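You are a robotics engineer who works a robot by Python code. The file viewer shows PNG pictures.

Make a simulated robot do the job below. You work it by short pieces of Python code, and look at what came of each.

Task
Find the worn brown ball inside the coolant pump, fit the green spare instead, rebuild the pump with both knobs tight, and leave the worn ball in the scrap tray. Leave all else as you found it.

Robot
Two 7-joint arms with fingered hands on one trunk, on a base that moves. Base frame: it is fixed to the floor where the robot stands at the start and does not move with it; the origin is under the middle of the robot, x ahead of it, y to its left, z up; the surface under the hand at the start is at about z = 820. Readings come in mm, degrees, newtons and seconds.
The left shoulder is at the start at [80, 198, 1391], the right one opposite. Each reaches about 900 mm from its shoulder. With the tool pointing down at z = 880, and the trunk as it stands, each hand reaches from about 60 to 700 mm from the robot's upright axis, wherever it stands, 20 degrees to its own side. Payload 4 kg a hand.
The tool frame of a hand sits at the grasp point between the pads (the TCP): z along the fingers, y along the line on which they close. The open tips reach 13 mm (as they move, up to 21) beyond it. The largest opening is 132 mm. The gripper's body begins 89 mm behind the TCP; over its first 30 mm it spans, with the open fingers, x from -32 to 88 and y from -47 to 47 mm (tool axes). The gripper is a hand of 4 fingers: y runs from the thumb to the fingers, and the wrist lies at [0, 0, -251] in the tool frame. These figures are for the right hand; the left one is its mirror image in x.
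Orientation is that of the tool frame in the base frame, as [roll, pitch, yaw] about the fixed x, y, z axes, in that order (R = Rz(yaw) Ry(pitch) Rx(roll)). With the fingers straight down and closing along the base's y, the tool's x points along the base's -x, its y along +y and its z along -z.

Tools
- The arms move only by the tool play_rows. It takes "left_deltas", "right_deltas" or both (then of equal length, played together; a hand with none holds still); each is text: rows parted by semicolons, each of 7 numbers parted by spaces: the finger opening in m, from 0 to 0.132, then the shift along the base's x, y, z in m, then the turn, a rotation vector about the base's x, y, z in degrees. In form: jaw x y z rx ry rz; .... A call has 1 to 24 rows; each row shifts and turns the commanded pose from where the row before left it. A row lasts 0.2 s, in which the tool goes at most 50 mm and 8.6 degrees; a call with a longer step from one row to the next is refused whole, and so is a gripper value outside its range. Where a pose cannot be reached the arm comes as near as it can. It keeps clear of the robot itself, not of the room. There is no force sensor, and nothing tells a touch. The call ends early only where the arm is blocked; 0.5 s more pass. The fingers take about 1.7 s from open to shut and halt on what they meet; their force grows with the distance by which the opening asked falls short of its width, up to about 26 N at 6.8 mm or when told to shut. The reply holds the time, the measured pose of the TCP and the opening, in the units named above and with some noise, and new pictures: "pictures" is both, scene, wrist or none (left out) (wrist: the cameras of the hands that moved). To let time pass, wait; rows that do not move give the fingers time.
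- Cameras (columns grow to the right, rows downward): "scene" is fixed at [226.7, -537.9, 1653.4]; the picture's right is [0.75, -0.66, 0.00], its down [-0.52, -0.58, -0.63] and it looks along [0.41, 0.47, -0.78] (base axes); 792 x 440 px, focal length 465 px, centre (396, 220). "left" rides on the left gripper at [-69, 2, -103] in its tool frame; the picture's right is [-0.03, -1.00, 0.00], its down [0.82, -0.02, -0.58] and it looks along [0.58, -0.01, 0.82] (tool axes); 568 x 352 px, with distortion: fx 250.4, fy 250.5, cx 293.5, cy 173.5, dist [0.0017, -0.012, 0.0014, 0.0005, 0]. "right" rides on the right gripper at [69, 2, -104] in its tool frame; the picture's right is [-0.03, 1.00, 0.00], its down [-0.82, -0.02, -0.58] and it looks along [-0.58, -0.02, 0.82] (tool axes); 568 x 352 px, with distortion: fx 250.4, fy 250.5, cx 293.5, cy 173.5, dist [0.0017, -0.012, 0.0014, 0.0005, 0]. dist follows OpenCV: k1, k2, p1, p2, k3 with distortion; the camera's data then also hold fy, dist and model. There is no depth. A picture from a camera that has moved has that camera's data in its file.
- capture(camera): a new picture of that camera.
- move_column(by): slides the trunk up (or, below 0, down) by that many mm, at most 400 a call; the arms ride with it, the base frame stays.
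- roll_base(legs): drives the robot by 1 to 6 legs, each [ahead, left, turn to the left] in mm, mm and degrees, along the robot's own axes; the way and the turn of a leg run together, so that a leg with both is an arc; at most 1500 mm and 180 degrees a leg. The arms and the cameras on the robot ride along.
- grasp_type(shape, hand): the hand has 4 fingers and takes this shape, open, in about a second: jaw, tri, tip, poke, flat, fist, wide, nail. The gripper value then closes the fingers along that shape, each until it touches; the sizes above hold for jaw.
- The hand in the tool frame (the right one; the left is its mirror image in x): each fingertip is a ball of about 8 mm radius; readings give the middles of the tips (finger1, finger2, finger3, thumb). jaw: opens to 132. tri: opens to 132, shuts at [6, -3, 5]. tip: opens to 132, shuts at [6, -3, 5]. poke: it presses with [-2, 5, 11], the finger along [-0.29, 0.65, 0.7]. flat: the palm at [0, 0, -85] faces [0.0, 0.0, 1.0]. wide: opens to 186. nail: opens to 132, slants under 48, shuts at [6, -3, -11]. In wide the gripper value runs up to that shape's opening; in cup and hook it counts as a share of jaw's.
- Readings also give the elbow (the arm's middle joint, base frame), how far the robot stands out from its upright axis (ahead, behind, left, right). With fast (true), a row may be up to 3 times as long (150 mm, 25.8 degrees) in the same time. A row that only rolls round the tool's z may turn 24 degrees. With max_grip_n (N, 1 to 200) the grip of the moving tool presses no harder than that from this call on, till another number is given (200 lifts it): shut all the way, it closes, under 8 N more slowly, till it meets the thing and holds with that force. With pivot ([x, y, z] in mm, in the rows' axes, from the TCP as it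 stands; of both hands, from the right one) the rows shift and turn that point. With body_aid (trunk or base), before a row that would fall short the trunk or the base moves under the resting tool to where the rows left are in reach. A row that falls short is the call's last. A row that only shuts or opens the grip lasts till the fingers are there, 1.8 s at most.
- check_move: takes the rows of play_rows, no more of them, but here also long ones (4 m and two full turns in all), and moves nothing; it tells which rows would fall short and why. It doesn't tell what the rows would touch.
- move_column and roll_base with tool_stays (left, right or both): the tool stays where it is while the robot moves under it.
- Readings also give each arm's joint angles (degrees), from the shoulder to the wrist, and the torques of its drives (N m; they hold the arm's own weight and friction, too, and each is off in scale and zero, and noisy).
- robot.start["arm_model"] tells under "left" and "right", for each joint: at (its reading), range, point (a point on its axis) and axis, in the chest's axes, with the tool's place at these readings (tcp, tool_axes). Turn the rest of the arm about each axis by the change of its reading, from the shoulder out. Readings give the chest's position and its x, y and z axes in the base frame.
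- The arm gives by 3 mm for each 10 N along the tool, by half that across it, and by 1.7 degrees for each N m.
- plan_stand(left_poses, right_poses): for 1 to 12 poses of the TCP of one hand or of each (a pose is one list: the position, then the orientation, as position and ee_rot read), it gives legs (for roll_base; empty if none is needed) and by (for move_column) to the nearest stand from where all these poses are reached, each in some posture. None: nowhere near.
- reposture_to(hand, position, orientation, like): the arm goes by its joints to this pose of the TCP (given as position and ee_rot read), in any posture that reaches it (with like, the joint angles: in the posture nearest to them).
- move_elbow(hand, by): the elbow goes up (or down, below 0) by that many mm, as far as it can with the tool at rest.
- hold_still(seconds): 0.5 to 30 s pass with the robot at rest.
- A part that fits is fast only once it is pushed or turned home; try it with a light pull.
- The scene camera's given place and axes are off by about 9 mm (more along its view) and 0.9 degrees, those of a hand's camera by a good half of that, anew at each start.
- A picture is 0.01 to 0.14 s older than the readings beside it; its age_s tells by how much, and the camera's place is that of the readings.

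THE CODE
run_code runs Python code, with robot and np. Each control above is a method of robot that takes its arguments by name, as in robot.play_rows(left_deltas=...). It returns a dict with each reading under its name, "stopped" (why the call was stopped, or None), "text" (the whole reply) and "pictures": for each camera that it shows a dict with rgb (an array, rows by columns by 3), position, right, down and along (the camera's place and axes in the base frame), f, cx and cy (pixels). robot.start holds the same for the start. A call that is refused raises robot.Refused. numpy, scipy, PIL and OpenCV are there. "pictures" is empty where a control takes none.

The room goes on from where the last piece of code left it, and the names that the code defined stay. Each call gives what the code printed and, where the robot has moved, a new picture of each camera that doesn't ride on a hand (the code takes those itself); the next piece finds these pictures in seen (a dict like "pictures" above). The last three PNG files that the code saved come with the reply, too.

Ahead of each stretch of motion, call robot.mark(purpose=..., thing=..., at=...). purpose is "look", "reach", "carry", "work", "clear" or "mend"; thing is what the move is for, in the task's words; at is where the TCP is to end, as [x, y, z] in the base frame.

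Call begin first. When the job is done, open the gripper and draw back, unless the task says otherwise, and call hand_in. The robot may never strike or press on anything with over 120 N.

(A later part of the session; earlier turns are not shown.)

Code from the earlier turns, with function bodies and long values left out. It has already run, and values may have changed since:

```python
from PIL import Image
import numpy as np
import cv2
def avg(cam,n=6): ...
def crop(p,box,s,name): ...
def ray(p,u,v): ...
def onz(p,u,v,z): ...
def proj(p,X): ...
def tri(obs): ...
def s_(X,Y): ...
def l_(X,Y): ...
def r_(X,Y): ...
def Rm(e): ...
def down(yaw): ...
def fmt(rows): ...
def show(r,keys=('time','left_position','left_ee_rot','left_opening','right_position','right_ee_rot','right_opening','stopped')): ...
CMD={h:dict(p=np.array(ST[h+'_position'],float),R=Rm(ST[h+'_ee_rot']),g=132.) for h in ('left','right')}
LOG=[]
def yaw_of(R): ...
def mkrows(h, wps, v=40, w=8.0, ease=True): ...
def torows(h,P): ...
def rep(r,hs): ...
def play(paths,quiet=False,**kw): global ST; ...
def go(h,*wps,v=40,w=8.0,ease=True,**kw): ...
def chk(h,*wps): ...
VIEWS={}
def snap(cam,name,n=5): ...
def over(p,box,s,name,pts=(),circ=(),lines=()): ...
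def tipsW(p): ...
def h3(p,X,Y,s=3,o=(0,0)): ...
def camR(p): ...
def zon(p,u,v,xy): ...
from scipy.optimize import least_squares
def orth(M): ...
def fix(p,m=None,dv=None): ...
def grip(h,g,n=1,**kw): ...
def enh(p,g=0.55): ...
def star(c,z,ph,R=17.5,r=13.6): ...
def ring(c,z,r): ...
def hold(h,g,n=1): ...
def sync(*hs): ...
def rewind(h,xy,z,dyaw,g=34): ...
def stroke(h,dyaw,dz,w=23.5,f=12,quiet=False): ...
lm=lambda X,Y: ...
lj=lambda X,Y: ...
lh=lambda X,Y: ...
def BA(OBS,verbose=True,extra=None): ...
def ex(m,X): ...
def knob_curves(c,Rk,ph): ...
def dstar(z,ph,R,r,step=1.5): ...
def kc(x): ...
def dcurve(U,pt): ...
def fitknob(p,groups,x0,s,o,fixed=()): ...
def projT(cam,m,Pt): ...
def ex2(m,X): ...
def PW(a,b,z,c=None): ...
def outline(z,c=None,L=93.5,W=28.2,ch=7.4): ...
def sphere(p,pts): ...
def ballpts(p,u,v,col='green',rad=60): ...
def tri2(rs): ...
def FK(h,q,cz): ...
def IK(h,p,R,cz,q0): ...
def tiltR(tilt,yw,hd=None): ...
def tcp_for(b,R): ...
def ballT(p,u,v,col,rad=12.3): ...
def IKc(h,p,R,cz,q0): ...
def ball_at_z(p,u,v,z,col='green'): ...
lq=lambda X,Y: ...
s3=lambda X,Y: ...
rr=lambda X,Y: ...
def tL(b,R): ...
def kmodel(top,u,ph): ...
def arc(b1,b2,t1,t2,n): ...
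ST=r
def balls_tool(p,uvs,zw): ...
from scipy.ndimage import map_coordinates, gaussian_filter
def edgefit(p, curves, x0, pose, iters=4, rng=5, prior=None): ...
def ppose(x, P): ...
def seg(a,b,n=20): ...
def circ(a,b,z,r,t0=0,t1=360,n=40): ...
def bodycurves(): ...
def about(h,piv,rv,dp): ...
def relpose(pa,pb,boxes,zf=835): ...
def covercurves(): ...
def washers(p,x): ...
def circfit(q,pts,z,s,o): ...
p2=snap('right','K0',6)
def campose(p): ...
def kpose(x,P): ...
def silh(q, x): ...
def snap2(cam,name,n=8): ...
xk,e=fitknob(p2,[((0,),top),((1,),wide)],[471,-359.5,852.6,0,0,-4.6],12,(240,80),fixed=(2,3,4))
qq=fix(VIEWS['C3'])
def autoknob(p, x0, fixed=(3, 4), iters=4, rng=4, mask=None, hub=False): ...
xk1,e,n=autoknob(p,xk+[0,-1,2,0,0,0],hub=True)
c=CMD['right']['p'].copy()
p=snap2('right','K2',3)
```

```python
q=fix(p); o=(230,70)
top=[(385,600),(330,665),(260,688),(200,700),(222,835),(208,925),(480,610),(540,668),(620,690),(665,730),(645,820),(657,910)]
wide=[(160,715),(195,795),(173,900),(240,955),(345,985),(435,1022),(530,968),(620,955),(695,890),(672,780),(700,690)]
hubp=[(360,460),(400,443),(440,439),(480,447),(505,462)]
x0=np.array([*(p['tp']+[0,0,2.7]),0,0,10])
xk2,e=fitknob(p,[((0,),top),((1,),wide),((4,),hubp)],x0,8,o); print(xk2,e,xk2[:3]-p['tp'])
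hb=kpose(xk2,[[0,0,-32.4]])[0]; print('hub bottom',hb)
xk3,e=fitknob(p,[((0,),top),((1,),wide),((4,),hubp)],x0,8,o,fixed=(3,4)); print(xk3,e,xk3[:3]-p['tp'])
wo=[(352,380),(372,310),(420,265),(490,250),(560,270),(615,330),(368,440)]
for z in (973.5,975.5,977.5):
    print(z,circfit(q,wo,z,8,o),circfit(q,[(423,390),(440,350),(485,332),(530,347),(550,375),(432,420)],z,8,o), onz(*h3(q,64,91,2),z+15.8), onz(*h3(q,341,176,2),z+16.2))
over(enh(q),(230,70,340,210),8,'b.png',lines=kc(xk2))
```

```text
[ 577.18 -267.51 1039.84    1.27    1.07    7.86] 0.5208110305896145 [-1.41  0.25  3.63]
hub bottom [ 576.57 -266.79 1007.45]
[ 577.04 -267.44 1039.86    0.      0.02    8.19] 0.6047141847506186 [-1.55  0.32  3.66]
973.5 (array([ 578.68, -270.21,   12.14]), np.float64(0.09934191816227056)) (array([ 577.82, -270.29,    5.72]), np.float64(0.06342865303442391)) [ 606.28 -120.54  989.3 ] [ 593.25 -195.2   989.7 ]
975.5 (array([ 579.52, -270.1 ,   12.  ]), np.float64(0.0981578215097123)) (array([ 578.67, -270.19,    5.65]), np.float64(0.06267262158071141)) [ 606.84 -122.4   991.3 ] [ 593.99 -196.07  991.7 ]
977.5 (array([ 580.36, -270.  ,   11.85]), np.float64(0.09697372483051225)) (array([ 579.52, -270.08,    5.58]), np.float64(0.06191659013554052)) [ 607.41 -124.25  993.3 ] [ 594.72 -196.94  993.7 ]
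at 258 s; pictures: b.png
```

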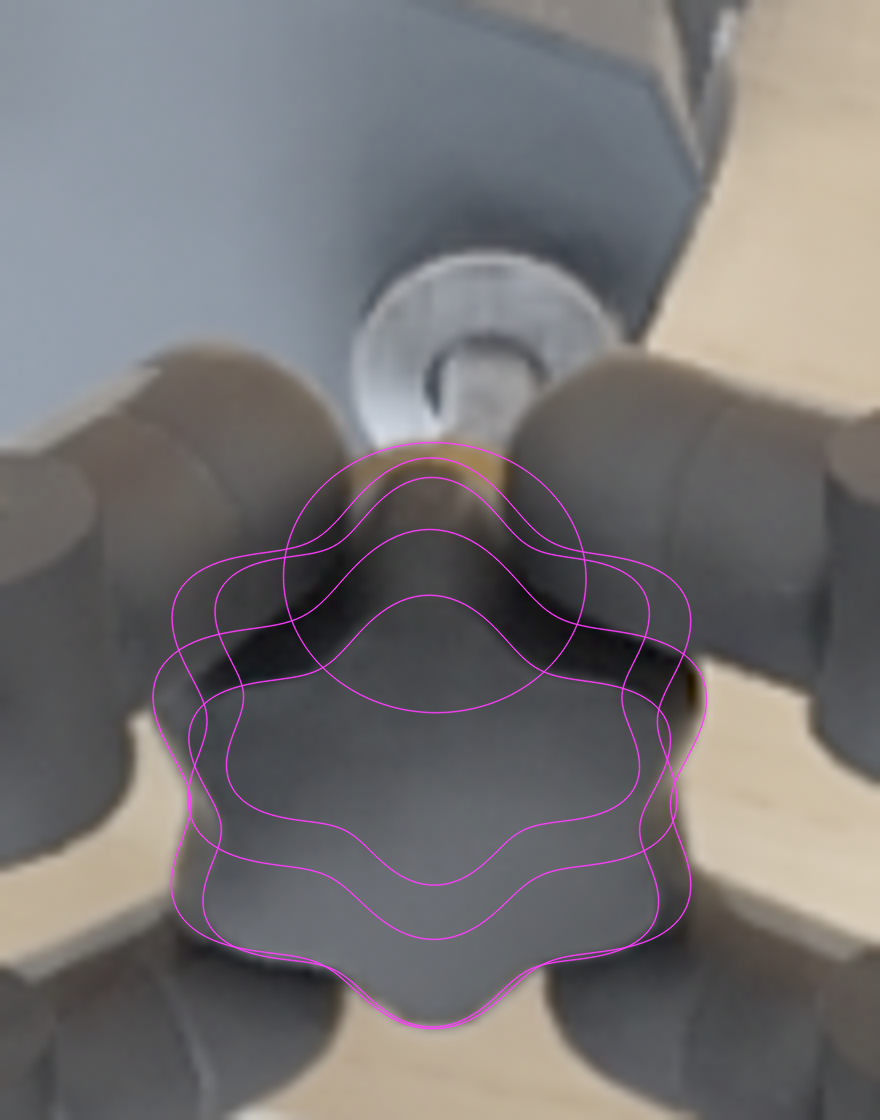

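```python
RX,RY=579.2+2.0,-271-3.2
go('right',dict(p=[RX,RY,1024],v=6),dict(p=[RX,RY,1010.5],v=3))
p=snap2('right','K3',3)
crop(enh(p),(0,0,568,352),2,'a.png'); over(enh(fix(p)),(230,70,340,210),8,'b.png',lines=kc(np.array([*(p['tp']+xk2[:3]-VIEWS['K2']['tp']),*xk2[3:]])))
s=snap('scene','S3',2); crop(s,(410,210,500,310),9,'c.png')
```

```text
right t 259.8 pos [579.0, -272.5, 1011.5] rot [-179.6, 0.2, 10.1] open 14.7 | cmd [ 581.2 -274.2 1010.5] [180.   0.  10.] 
   q [9.0, 7.5, 72.4, 22.7, 133.9, 129.1, -155.2] tq [1.65, 12.69, 10.38, 9.13, -0.62, -1.09, -0.02] chest z 1392.5
at 260 s; pictures: scene, a.png, b.png, c.png
```

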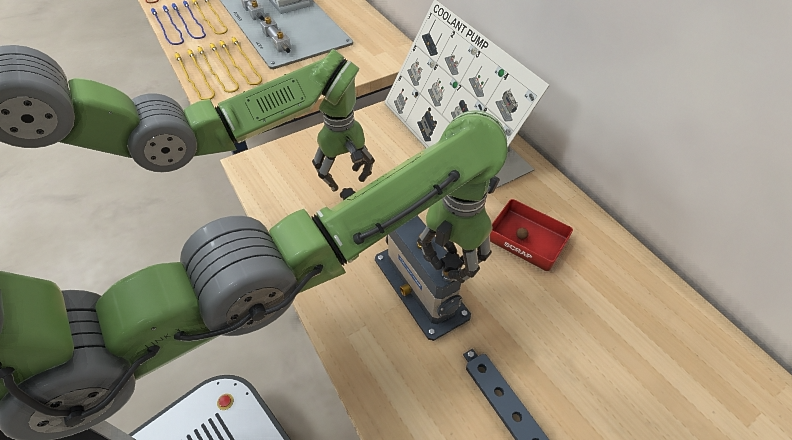

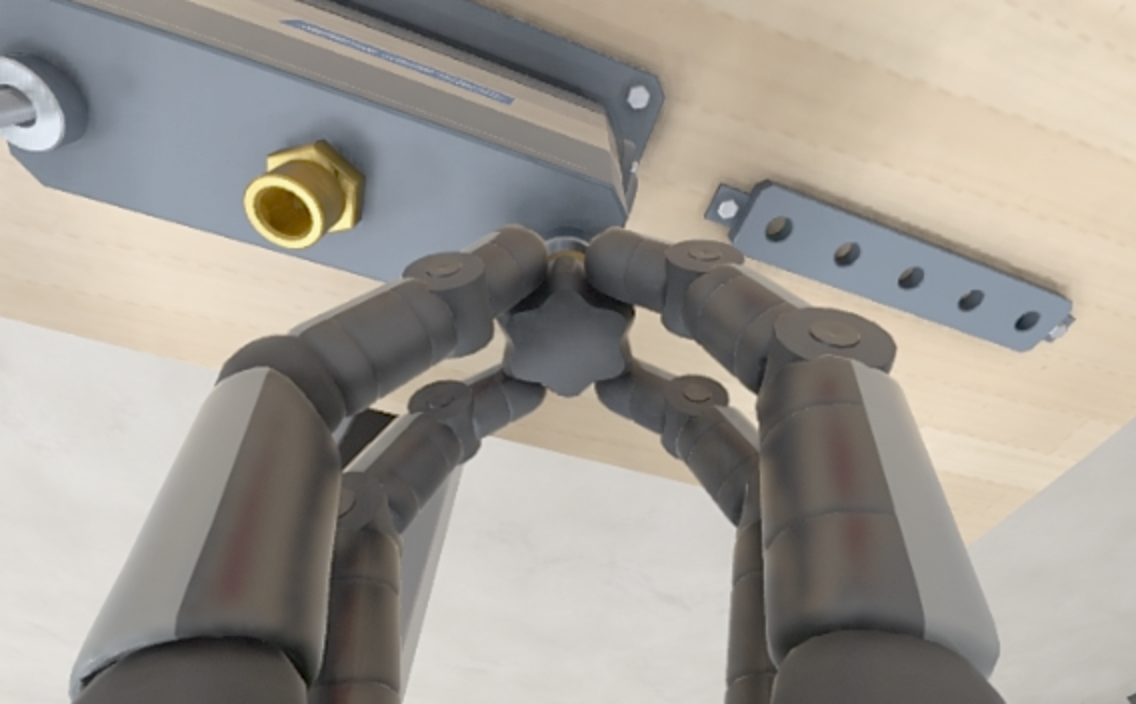

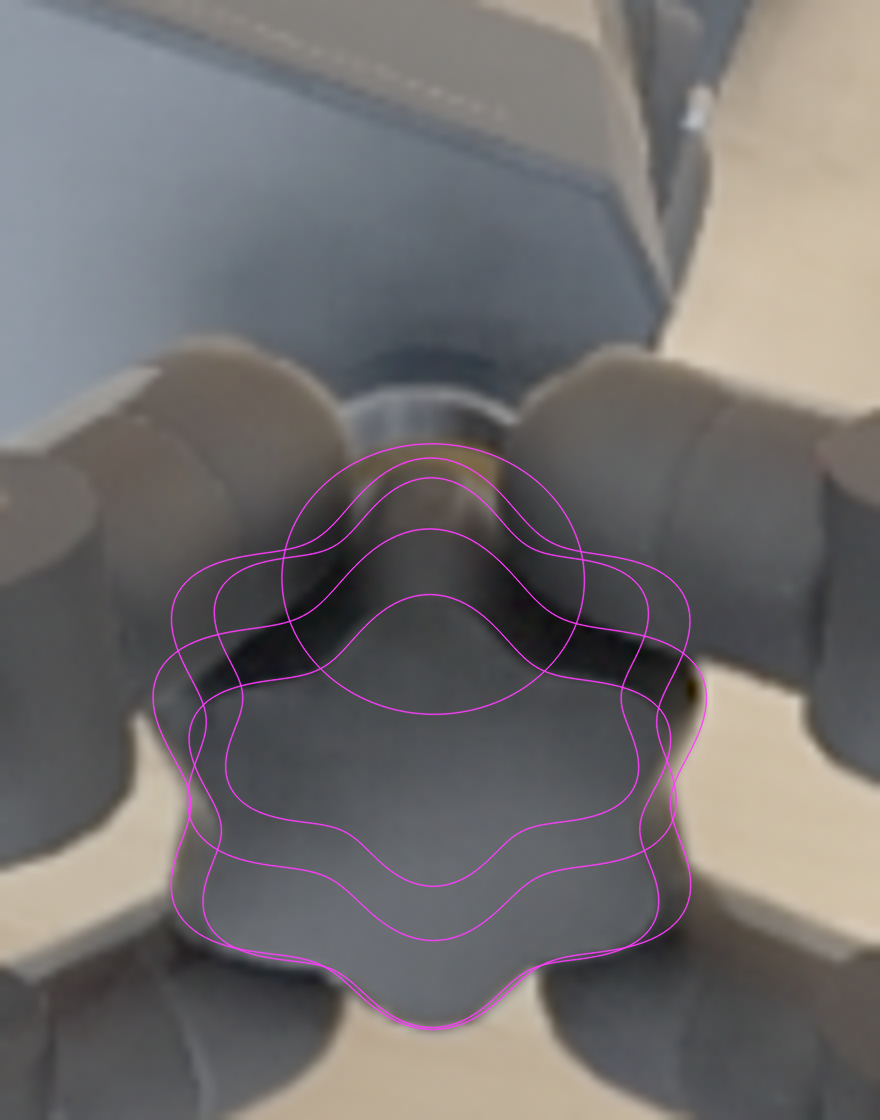

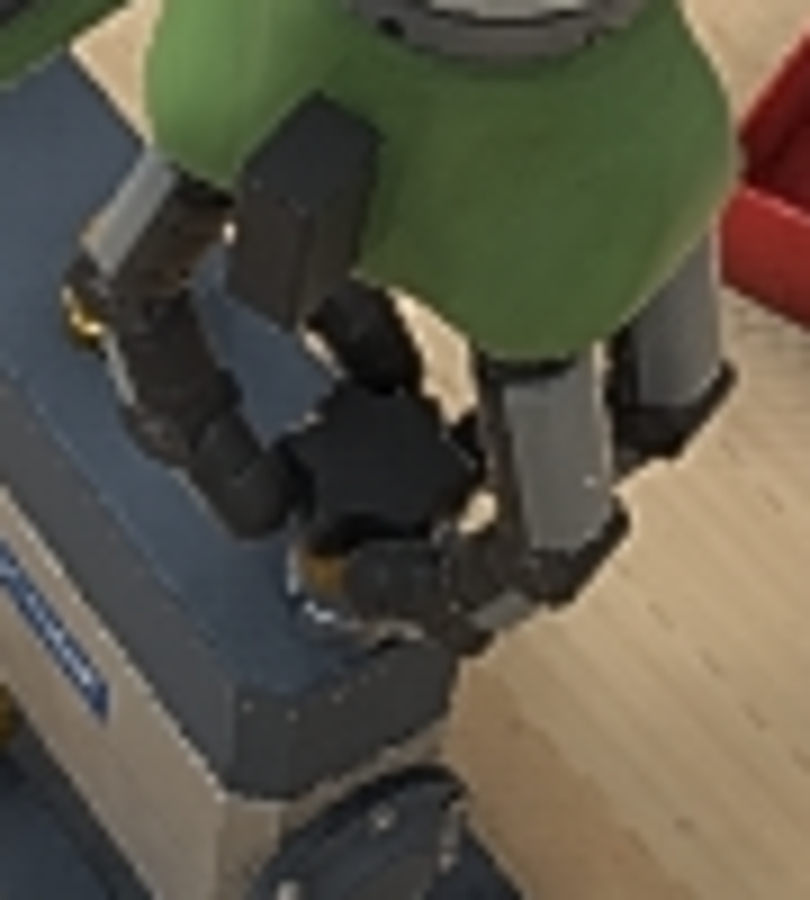

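```python
robot.mark(purpose="work",thing="right knob",at=[579.6,-272,1007])
go('right',dict(p=[580.6,-273.5,1008.6]),v=3,quiet=True)
P=mkrows('right',[dict(p=[579.6,-272.0,1007.2],dyaw=-330)],w=23.5)
play({'right':P},max_grip_n=12)
p=snap2('right','K4',3)
crop(enh(p),(0,0,568,352),2,'a.png'); crop(enh(p),(230,70,340,210),8,'b.png')
```

```text
right t 264.0 pos [578.0, -271.4, 1009.3] rot [-179.8, 0.1, 40.0] open 14.4 | cmd [ 579.6 -272.  1007.2] [-180.    0.   40.] 
   q [8.7, 19.8, 30.5, 66.7, 109.5, 160.1, 151.0] tq [0.5, 12.71, 9.9, 8.79, -0.12, -0.18, -0.06] chest z 1394.7
at 264 s; pictures: scene, a.png, b.png
```

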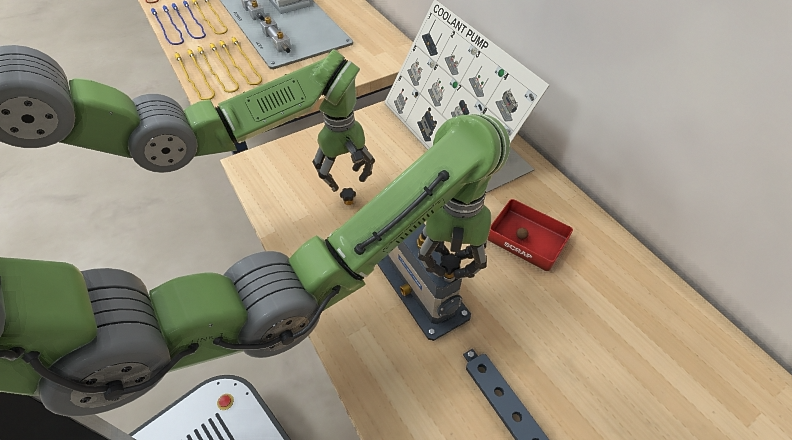

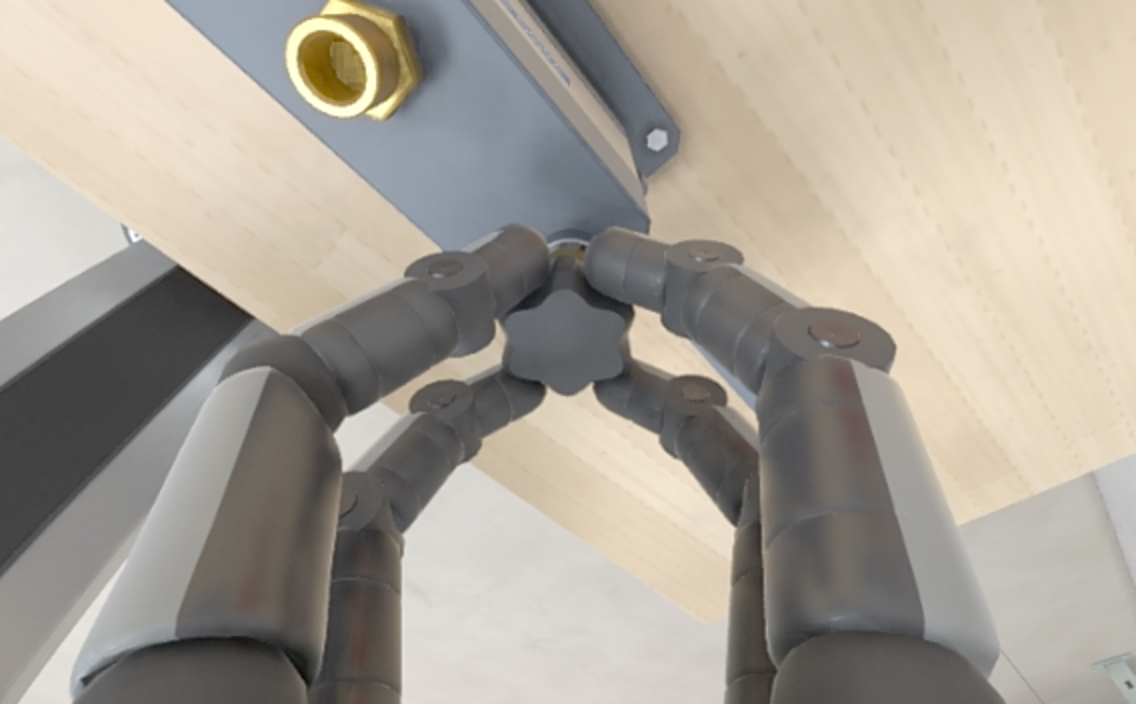

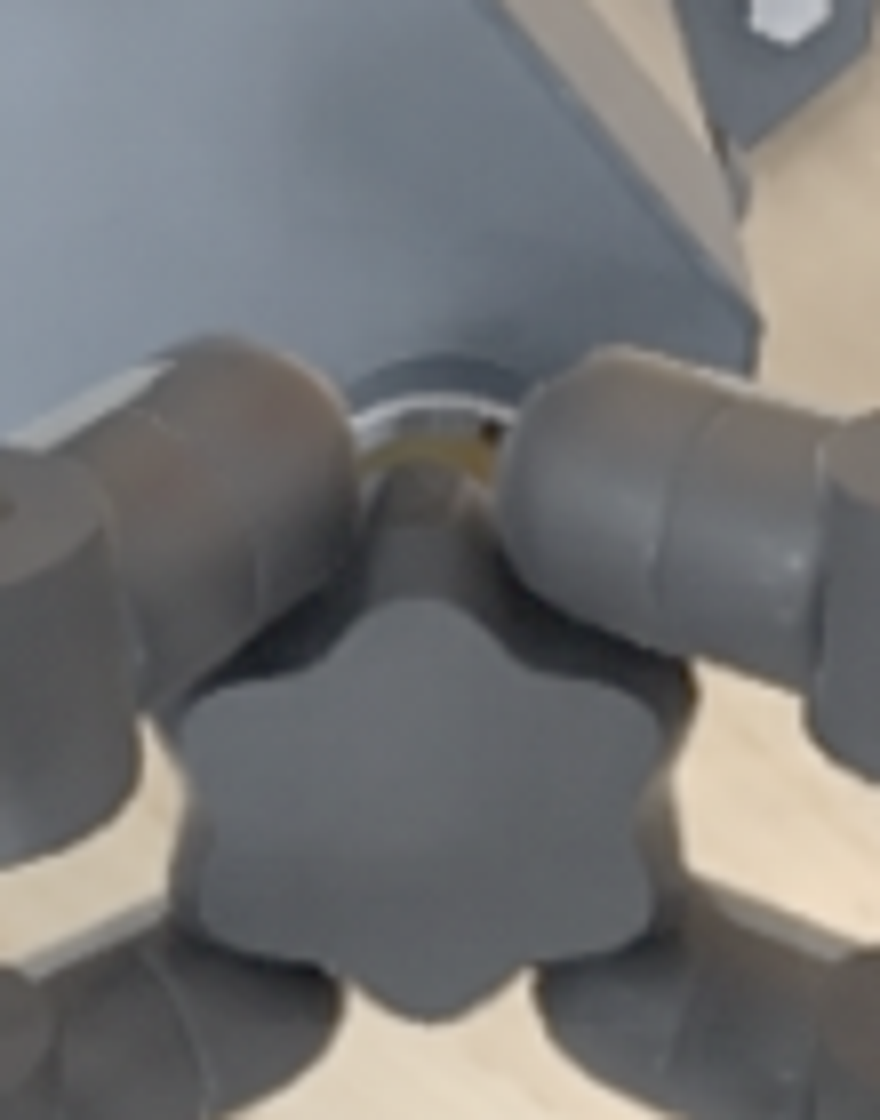

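```python
rewind('right',(580.3,-273.0),1007.0,330)
rep(ST,['right'])
p=snap2('right','K5',4)
xk5,e,n=autoknob(p,np.array([*(p['tp']+[-0.5,0,3.5]),0,0,38]),hub=False); print(xk5,e,n,xk5[:3]-p['tp'])
crop(enh(p),(0,0,568,352),2,'a.png'); crop(enh(p),(230,90,340,210),8,'b.png');over(enh(fix(p)),(230,90,340,210),8,'c.png',lines=kc(xk5))
```

```text
right t 268.7 pos [580.6, -273.5, 1007.9] rot [-179.6, 0.4, 10.2] open 34.9 | cmd [ 580.3 -273.  1007. ] [180.   0.  10.] 
   q [8.9, 7.7, 76.9, 14.9, 137.0, 124.0, -152.1] tq [0.11, 11.86, 10.25, 8.59, -0.14, 0.05, -0.04] chest z 1393.0
[ 577.46 -269.19 1011.92   -0.      0.     38.4 ] 0.20754780005275716 247 [-2.87  2.4   3.67]
at 269 s; pictures: scene, a.png, b.png, c.png
```

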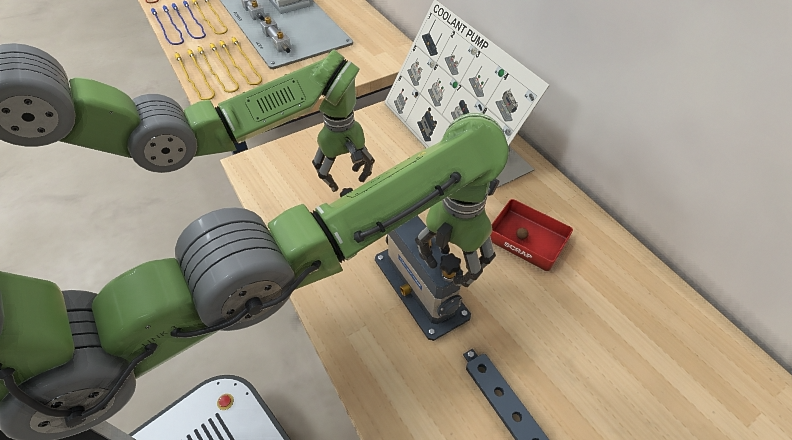

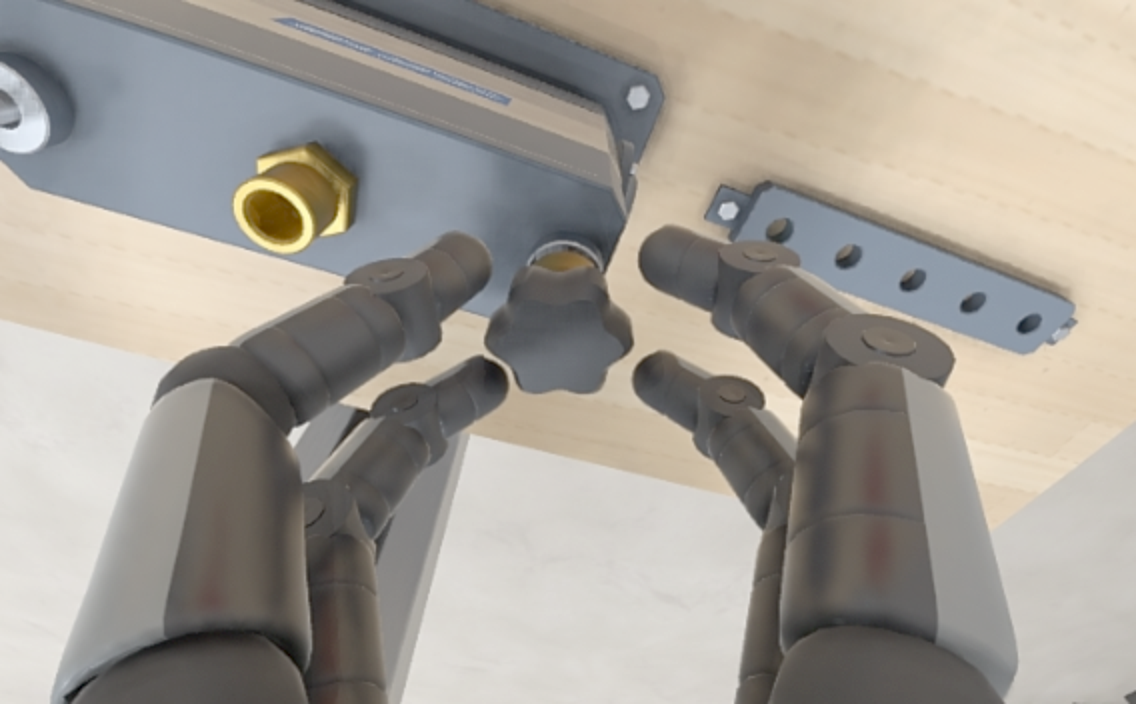

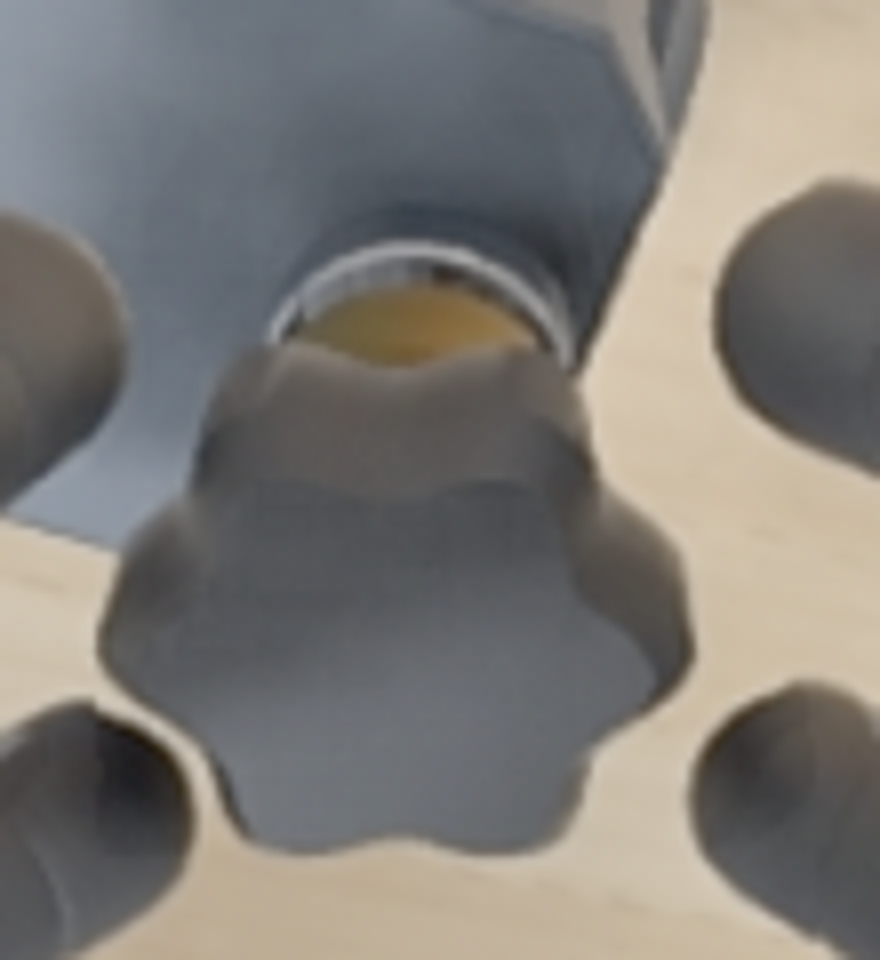

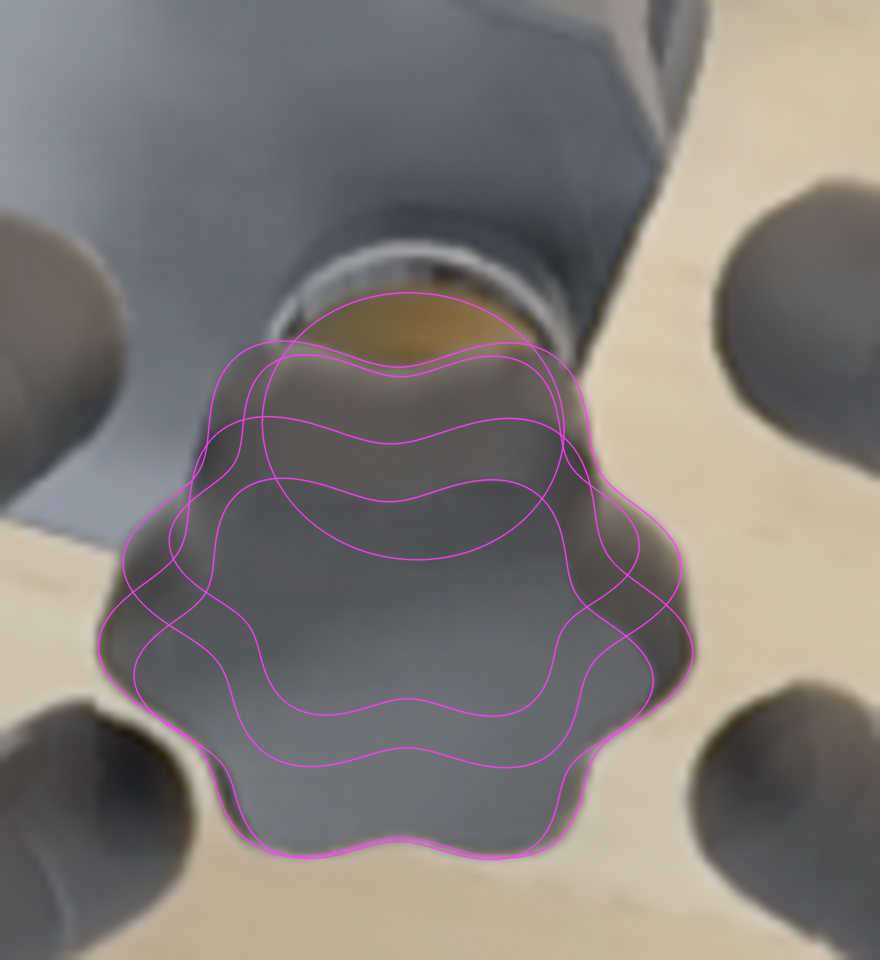

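```python
def stroke2(h,xy0,xy1,z0,dyaw,dz,f=12,w=23.5):
    R=CMD[h]['R']; P=[(np.array([*xy0,z0],float),R,0)]
    c=dict(CMD[h]); CMD[h]=dict(p=P[0][0],R=R,g=0)
    P+=[(a,b,0) for a,b,_ in mkrows(h,[dict(p=[*xy1,z0+dz],dyaw=dyaw)],w=w)]
    CMD[h]=c
    return play({h:P},max_grip_n=f)
def look(h,name,ph,box=(230,90,340,210)):
    p=snap2(h,name,4); best=None
    for d in (0,20,40):
        try: r=autoknob(p,np.array([*(p['tp']+[0,0,3.5]),0,0,ph+d]),rng=6,iters=5)
        except Exception as ex: continue
        if best is None or r[1]<best[1]: best=r
    print(best,'rel',best[0][:3]-p['tp']); crop(enh(p),box,8,'b.png'); over(enh(fix(p)),box,8,'c.png',lines=kc(best[0])); return p,best[0]
stroke2('right',(578.5,-271.2),(579.2,-271.6),1006.6,-330,-1.4)
p=snap2('right','K6',3); crop(enh(p),(230,90,340,210),8,'a.png')
```

```text
right t 272.5 pos [579.6, -272.6, 1006.7] rot [-179.8, 0.2, 39.7] open 15.3 | cmd [ 579.2 -271.6 1005.2] [-180.    0.   40.] 
   q [8.7, 19.6, 30.6, 65.9, 111.8, 157.3, 153.5] tq [-0.23, 14.09, 9.98, 9.63, 0.25, 0.08, 0.01] chest z 1394.4
at 272 s; pictures: scene, a.png
```

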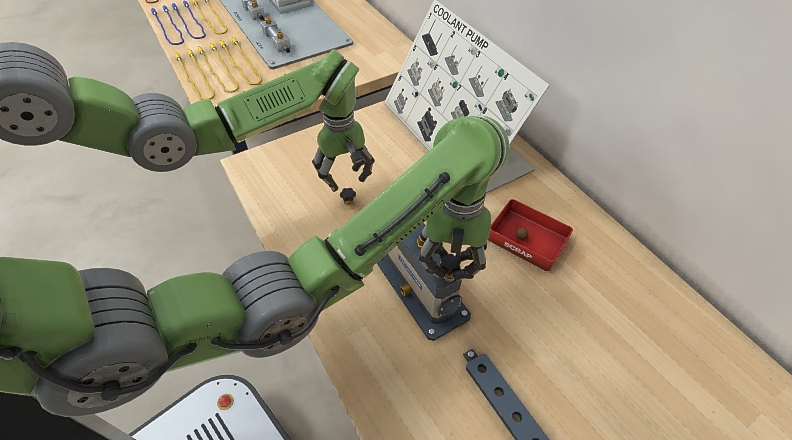

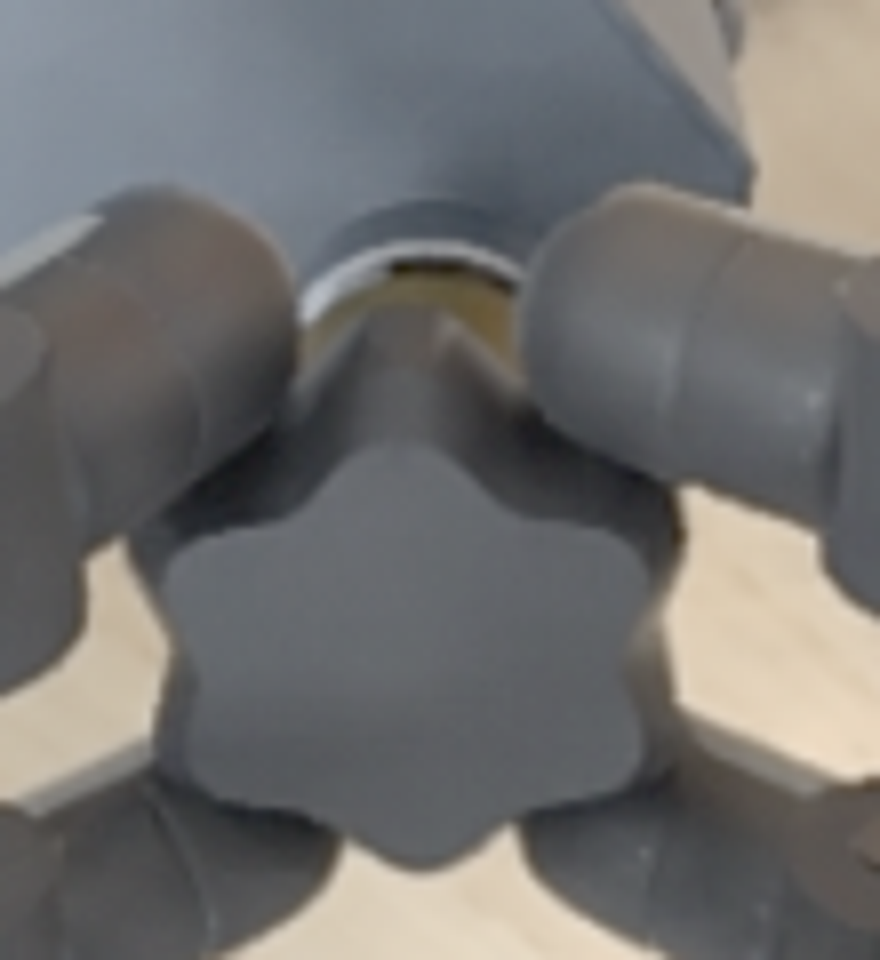

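```python
rewind('right',(578.6,-271.2),1004.4,300)
p,xk6=look('right','K7',-20)
stroke2('right',(578.6,-271.2),(579.2,-271.6),1004.4,-300,-1.3)
p=snap2('right','K8',3); crop(enh(p),(230,90,340,210),8,'a.png')
```

```text
(array([ 578.29, -269.23, 1009.97,    0.  ,    0.  ,   39.29]), np.float64(0.21197078689298798), 209) rel [-1.06  1.8   4.15]
right t 280.5 pos [579.0, -272.0, 1003.8] rot [-179.6, 0.2, 40.0] open 15.1 | cmd [ 579.2 -271.6 1003.1] [-180.    0.   40.] 
   q [8.7, 20.8, 28.3, 67.2, 110.8, 158.6, 152.3] tq [-0.35, 12.44, 9.46, 7.98, -0.07, -0.22, -0.02] chest z 1393.6
at 280 s; pictures: scene, b.png, c.png, a.png
```

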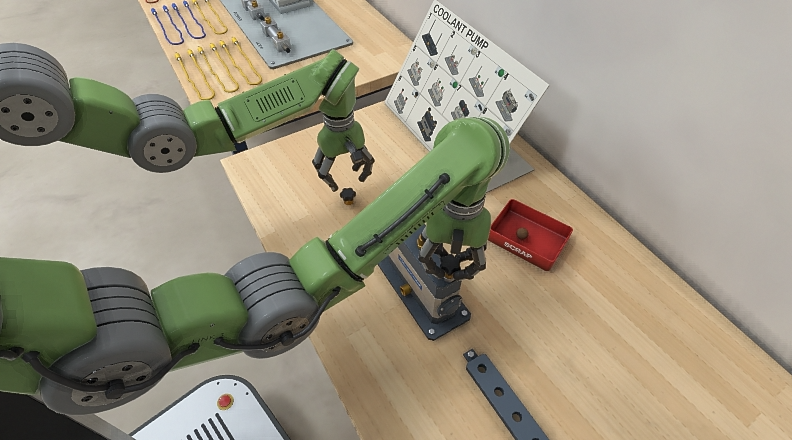

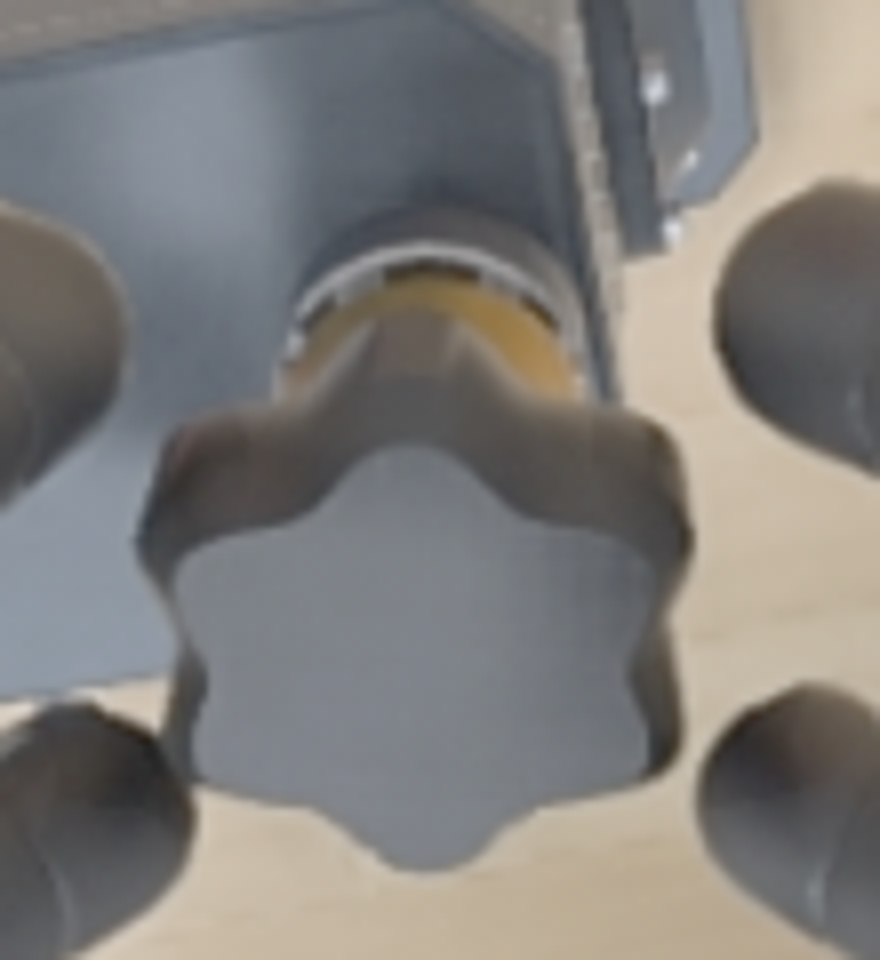

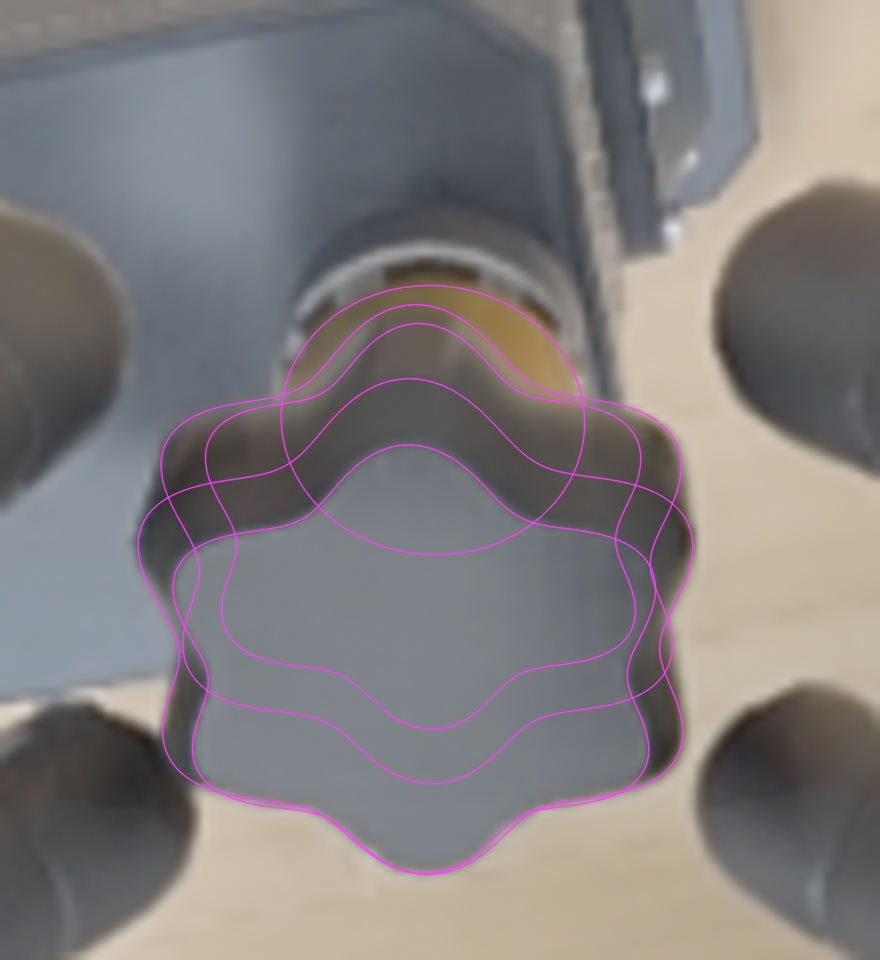

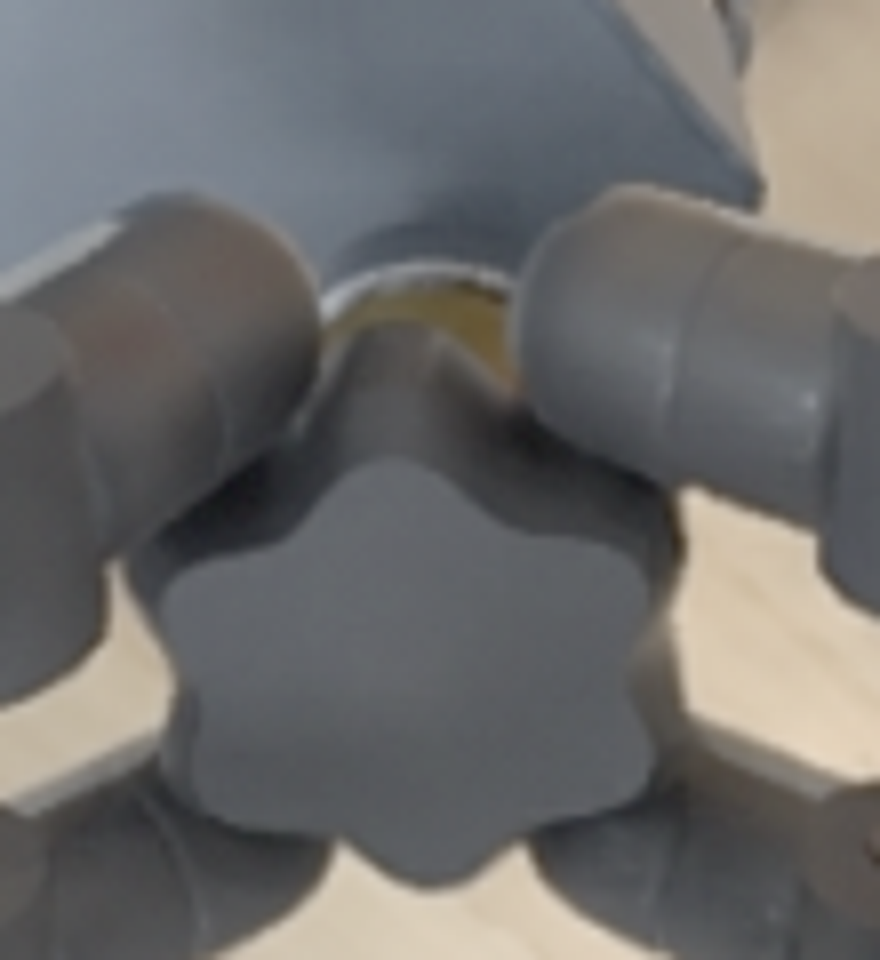

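```python
rewind('right',(578.3,-270.6),1003.3,300)
p=snap2('right','K9',3); crop(enh(p),(250,105,320,160),14,'b.png')
stroke2('right',(578.3,-270.6),(579.0,-271.0),1003.3,-300,-1.2)
p=snap2('right','K10',3); crop(enh(p),(230,90,340,210),8,'a.png')
```

```text
right t 288.8 pos [576.5, -273.1, 1002.0] rot [-179.9, 0.3, 39.7] open 18.0 | cmd [ 579.  -271.  1002.1] [-180.    0.   40.] 
   q [8.7, 22.4, 23.9, 70.7, 108.2, 161.1, 150.1] tq [-2.59, 14.67, 9.46, 8.59, 1.14, 0.66, 0.0] chest z 1393.8
at 289 s; pictures: scene, b.png, a.png
```

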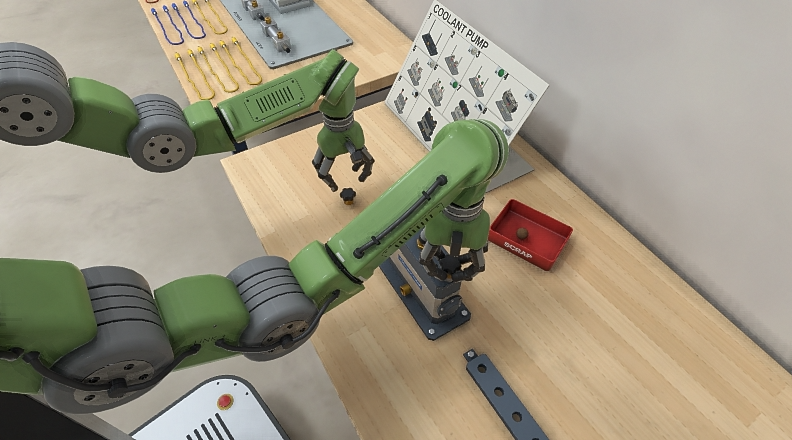

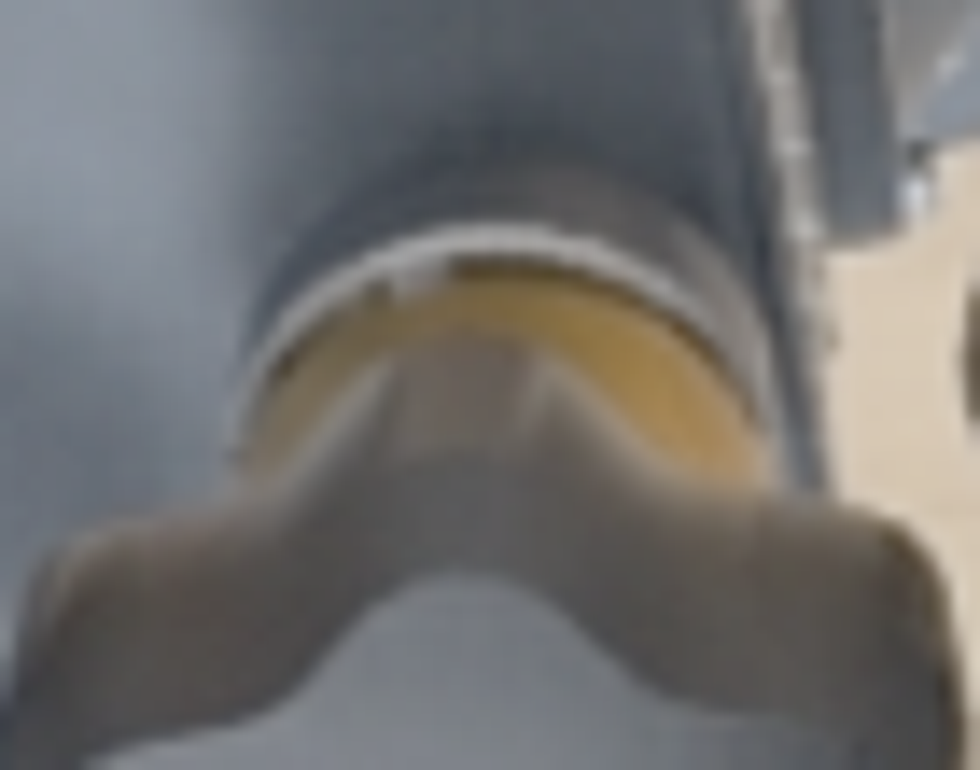

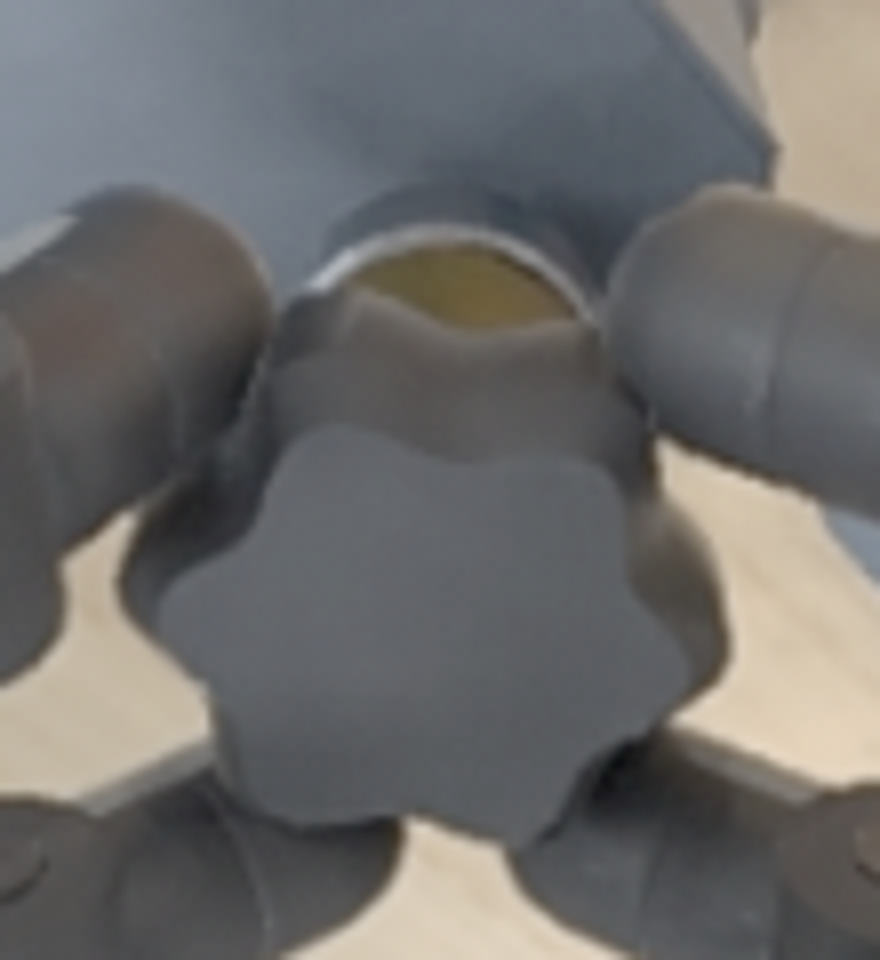

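```python
r=autoknob(p,np.array([*(p['tp']+[1,1,3.5]),0,0,60]),rng=5,iters=5); print(r,r[0][:3]-p['tp'])
ims=[]
for n in ['Lc','Ld','Le','Rb2','Rc','Rd']:
    v=VIEWS[n]; print(n,v.get('tp'),v['tR'].as_euler('xyz',degrees=True) if 'tR' in v else None)
    ims.append(np.array(Image.fromarray(enh(v)['rgb']).crop((230,90,350,210)).resize((480,480),Image.BICUBIC)))
Image.fromarray(np.vstack([np.hstack(ims[:3]),np.hstack(ims[3:])])).save('a.png')
for i,r_ in enumerate(LOG):
    if i<45: print(i,r_['time'],[ (h[0],r_[h+'_ee_rot'][2],r_[h+'_opening'],r_[h+'_joint torques'][6],r_[h+'_position'][2]) for h in ('left','right')])
```

```text
(array([ 576.93, -271.29, 1008.36,    0.  ,    0.  ,   58.98]), np.float64(0.28456402320225765), 240) [0.8  1.52 6.17]
Lc [ 605.5 -121.  1006. ] [-179.7   -0.2  111.2]
Ld [ 606.7 -121.9 1004.7] [-179.8   -0.3  111.2]
Le [ 606.8 -119.8 1001.3] [-179.6   -0.2  171.3]
Rb2 [ 573.8 -274.  1041.6] [-180.     0.2   44.9]
Rc [ 577.8 -271.7 1004.6] [-179.8    0.2   40.2]
Rd [ 579.1 -271.2 1004.6] [179.9   0.   46.1]
0 3.4 [('l', 147.4, 103.4, 0.26, 1072.3), ('r', -180.0, 131.9, -0.01, 986.1)]
1 4.8 [('l', 116.7, 71.6, 0.25, 1040.6), ('r', -180.0, 131.9, -0.06, 986.1)]
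2 6.6 [('l', 111.2, 47.8, 0.21, 1006.0), ('r', -180.0, 131.9, -0.02, 986.0)]
3 8.5 [('l', 111.2, 16.8, 0.29, 1004.7), ('r', -180.0, 131.9, -0.02, 986.0)]
4 10.8 [('l', 171.3, 7.5, 0.22, 1001.3), ('r', -180.0, 131.9, -0.03, 986.8)]
5 12.5 [('l', -98.8, 7.5, 0.18, 1001.8), ('r', -180.0, 131.9, -0.03, 987.0)]
6 14.8 [('l', 87.5, 7.5, 0.24, 1001.7), ('r', -180.0, 131.9, -0.02, 986.7)]
7 18.6 [('l', 87.1, 47.1, 0.24, 1004.9), ('r', -180.0, 50.1, -0.02, 987.2)]
8 21.7 [('l', -161.5, 47.1, 0.2, 1005.1), ('r', -180.0, 50.1, -0.02, 987.2)]
9 24.5 [('l', 116.7, 47.1, 0.2, 1007.9), ('r', 129.9, 59.5, -0.05, 1035.3)]
10 26.2 [('l', 117.2, 17.7, 0.3, 1007.6), ('r', 129.9, 59.5, -0.01, 1035.3)]
11 28.4 [('l', -77.8, 16.1, 0.26, 1008.4), ('r', 129.9, 59.5, 0.03, 1034.9)]
12 30.5 [('l', 87.0, 16.0, 0.38, 1009.3), ('r', 129.9, 59.5, -0.02, 1034.9)]
13 35.2 [('l', 116.5, 36.5, 0.28, 1009.6), ('r', 129.9, 59.5, -0.06, 1035.1)]
14 39.6 [('l', 87.1, 16.2, 0.25, 1011.2), ('r', 129.9, 59.5, -0.01, 1034.8)]
15 44.0 [('l', 116.6, 34.9, 0.24, 1011.2), ('r', 129.9, 59.5, -0.02, 1035.1)]
16 48.7 [('l', 87.2, 16.7, 0.17, 1014.6), ('r', 129.9, 59.5, -0.1, 1033.7)]
17 53.9 [('l', 116.6, 34.8, 0.22, 1013.2), ('r', 129.9, 59.5, 0.03, 1035.5)]
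18 58.4 [('l', 86.9, 16.7, 0.15, 1017.1), ('r', 129.9, 59.5, -0.01, 1034.7)]
19 60.0 [('l', 76.8, 17.0, 0.29, 1050.1), ('r', 129.9, 59.5, -0.05, 1034.6)]
20 63.1 [('l', 87.0, 16.1, 0.22, 902.3), ('r', 44.9, 47.6, 0.01, 1041.6)]
21 64.6 [('l', 86.9, 16.1, 0.21, 903.2), ('r', 40.0, 33.4, -0.01, 1006.3)]
22 66.6 [('l', 86.9, 16.1, 0.24, 902.8), ('r', 40.2, 14.5, 0.09, 1004.6)]
23 67.3 [('l', 86.9, 16.1, 0.18, 902.7), ('r', 46.1, 14.1, -0.1, 1004.6)]
24 68.6 [('l', 86.9, 13.1, 0.26, 903.1), ('r', 65.9, 8.5, -0.02, 1004.0)]
25 72.0 [('l', 87.0, 9.4, 0.19, 903.6), ('r', 10.1, 2.8, -0.02, 1005.2)]
26 76.5 [('l', 86.9, 9.3, 0.29, 904.0), ('r', 39.6, 33.4, -0.04, 1008.2)]
27 80.8 [('l', 86.9, 8.1, 0.26, 904.1), ('r', 10.0, 15.1, -0.05, 1009.1)]
28 86.1 [('l', 86.9, 8.1, 0.23, 903.9), ('r', 39.9, 33.9, -0.04, 1008.9)]
29 90.6 [('l', 86.9, 8.1, 0.26, 904.0), ('r', 10.0, 18.1, -0.06, 1009.8)]
30 95.2 [('l', 86.9, 8.1, 0.23, 904.1), ('r', 39.6, 34.1, 0.02, 1009.9)]
31 99.5 [('l', 86.9, 8.1, 0.25, 903.8), ('r', 10.2, 15.9, -0.02, 1010.7)]
32 100.9 [('l', 86.7, 8.8, 0.24, 857.7), ('r', 10.1, 15.9, -0.03, 1010.8)]
33 102.8 [('l', 86.6, 44.8, 0.33, 857.1), ('r', 10.1, 15.9, -0.02, 1010.8)]
34 104.3 [('l', 87.0, 44.7, 0.3, 908.6), ('r', 10.1, 15.9, -0.01, 1010.8)]
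35 109.1 [('l', 87.0, 44.7, 0.19, 908.5), ('r', 39.9, 35.5, -0.03, 1010.5)]
36 111.2 [('l', 87.0, 44.7, 0.19, 909.0), ('r', 40.0, 20.4, 0.0, 1009.8)]
37 113.4 [('l', 87.0, 44.7, 0.35, 906.2), ('r', -150.0, 19.2, -0.04, 1009.5)]
38 115.6 [('l', 87.0, 44.7, 0.27, 908.2), ('r', 10.0, 20.0, 0.03, 1017.2)]
39 118.3 [('l', 87.1, 44.7, 0.23, 908.1), ('r', -15.2, 20.0, 0.0, 866.7)]
40 119.6 [('l', 87.1, 44.7, 0.25, 908.0), ('r', -15.1, 20.3, -0.05, 850.8)]
41 121.2 [('l', 87.1, 44.7, 0.28, 908.2), ('r', -15.1, 22.5, -0.05, 850.1)]
42 123.1 [('l', 87.1, 44.7, 0.23, 908.1), ('r', -15.1, 46.3, 0.01, 850.1)]
43 127.1 [('l', 87.1, 44.7, 0.21, 908.1), ('r', -15.1, 69.8, -0.02, 849.1)]
44 130.5 [('l', 87.1, 44.7, 0.32, 908.2), ('r', -101.2, 83.0, -0.05, 1021.3)]
at 289 s; pictures: a.png
```

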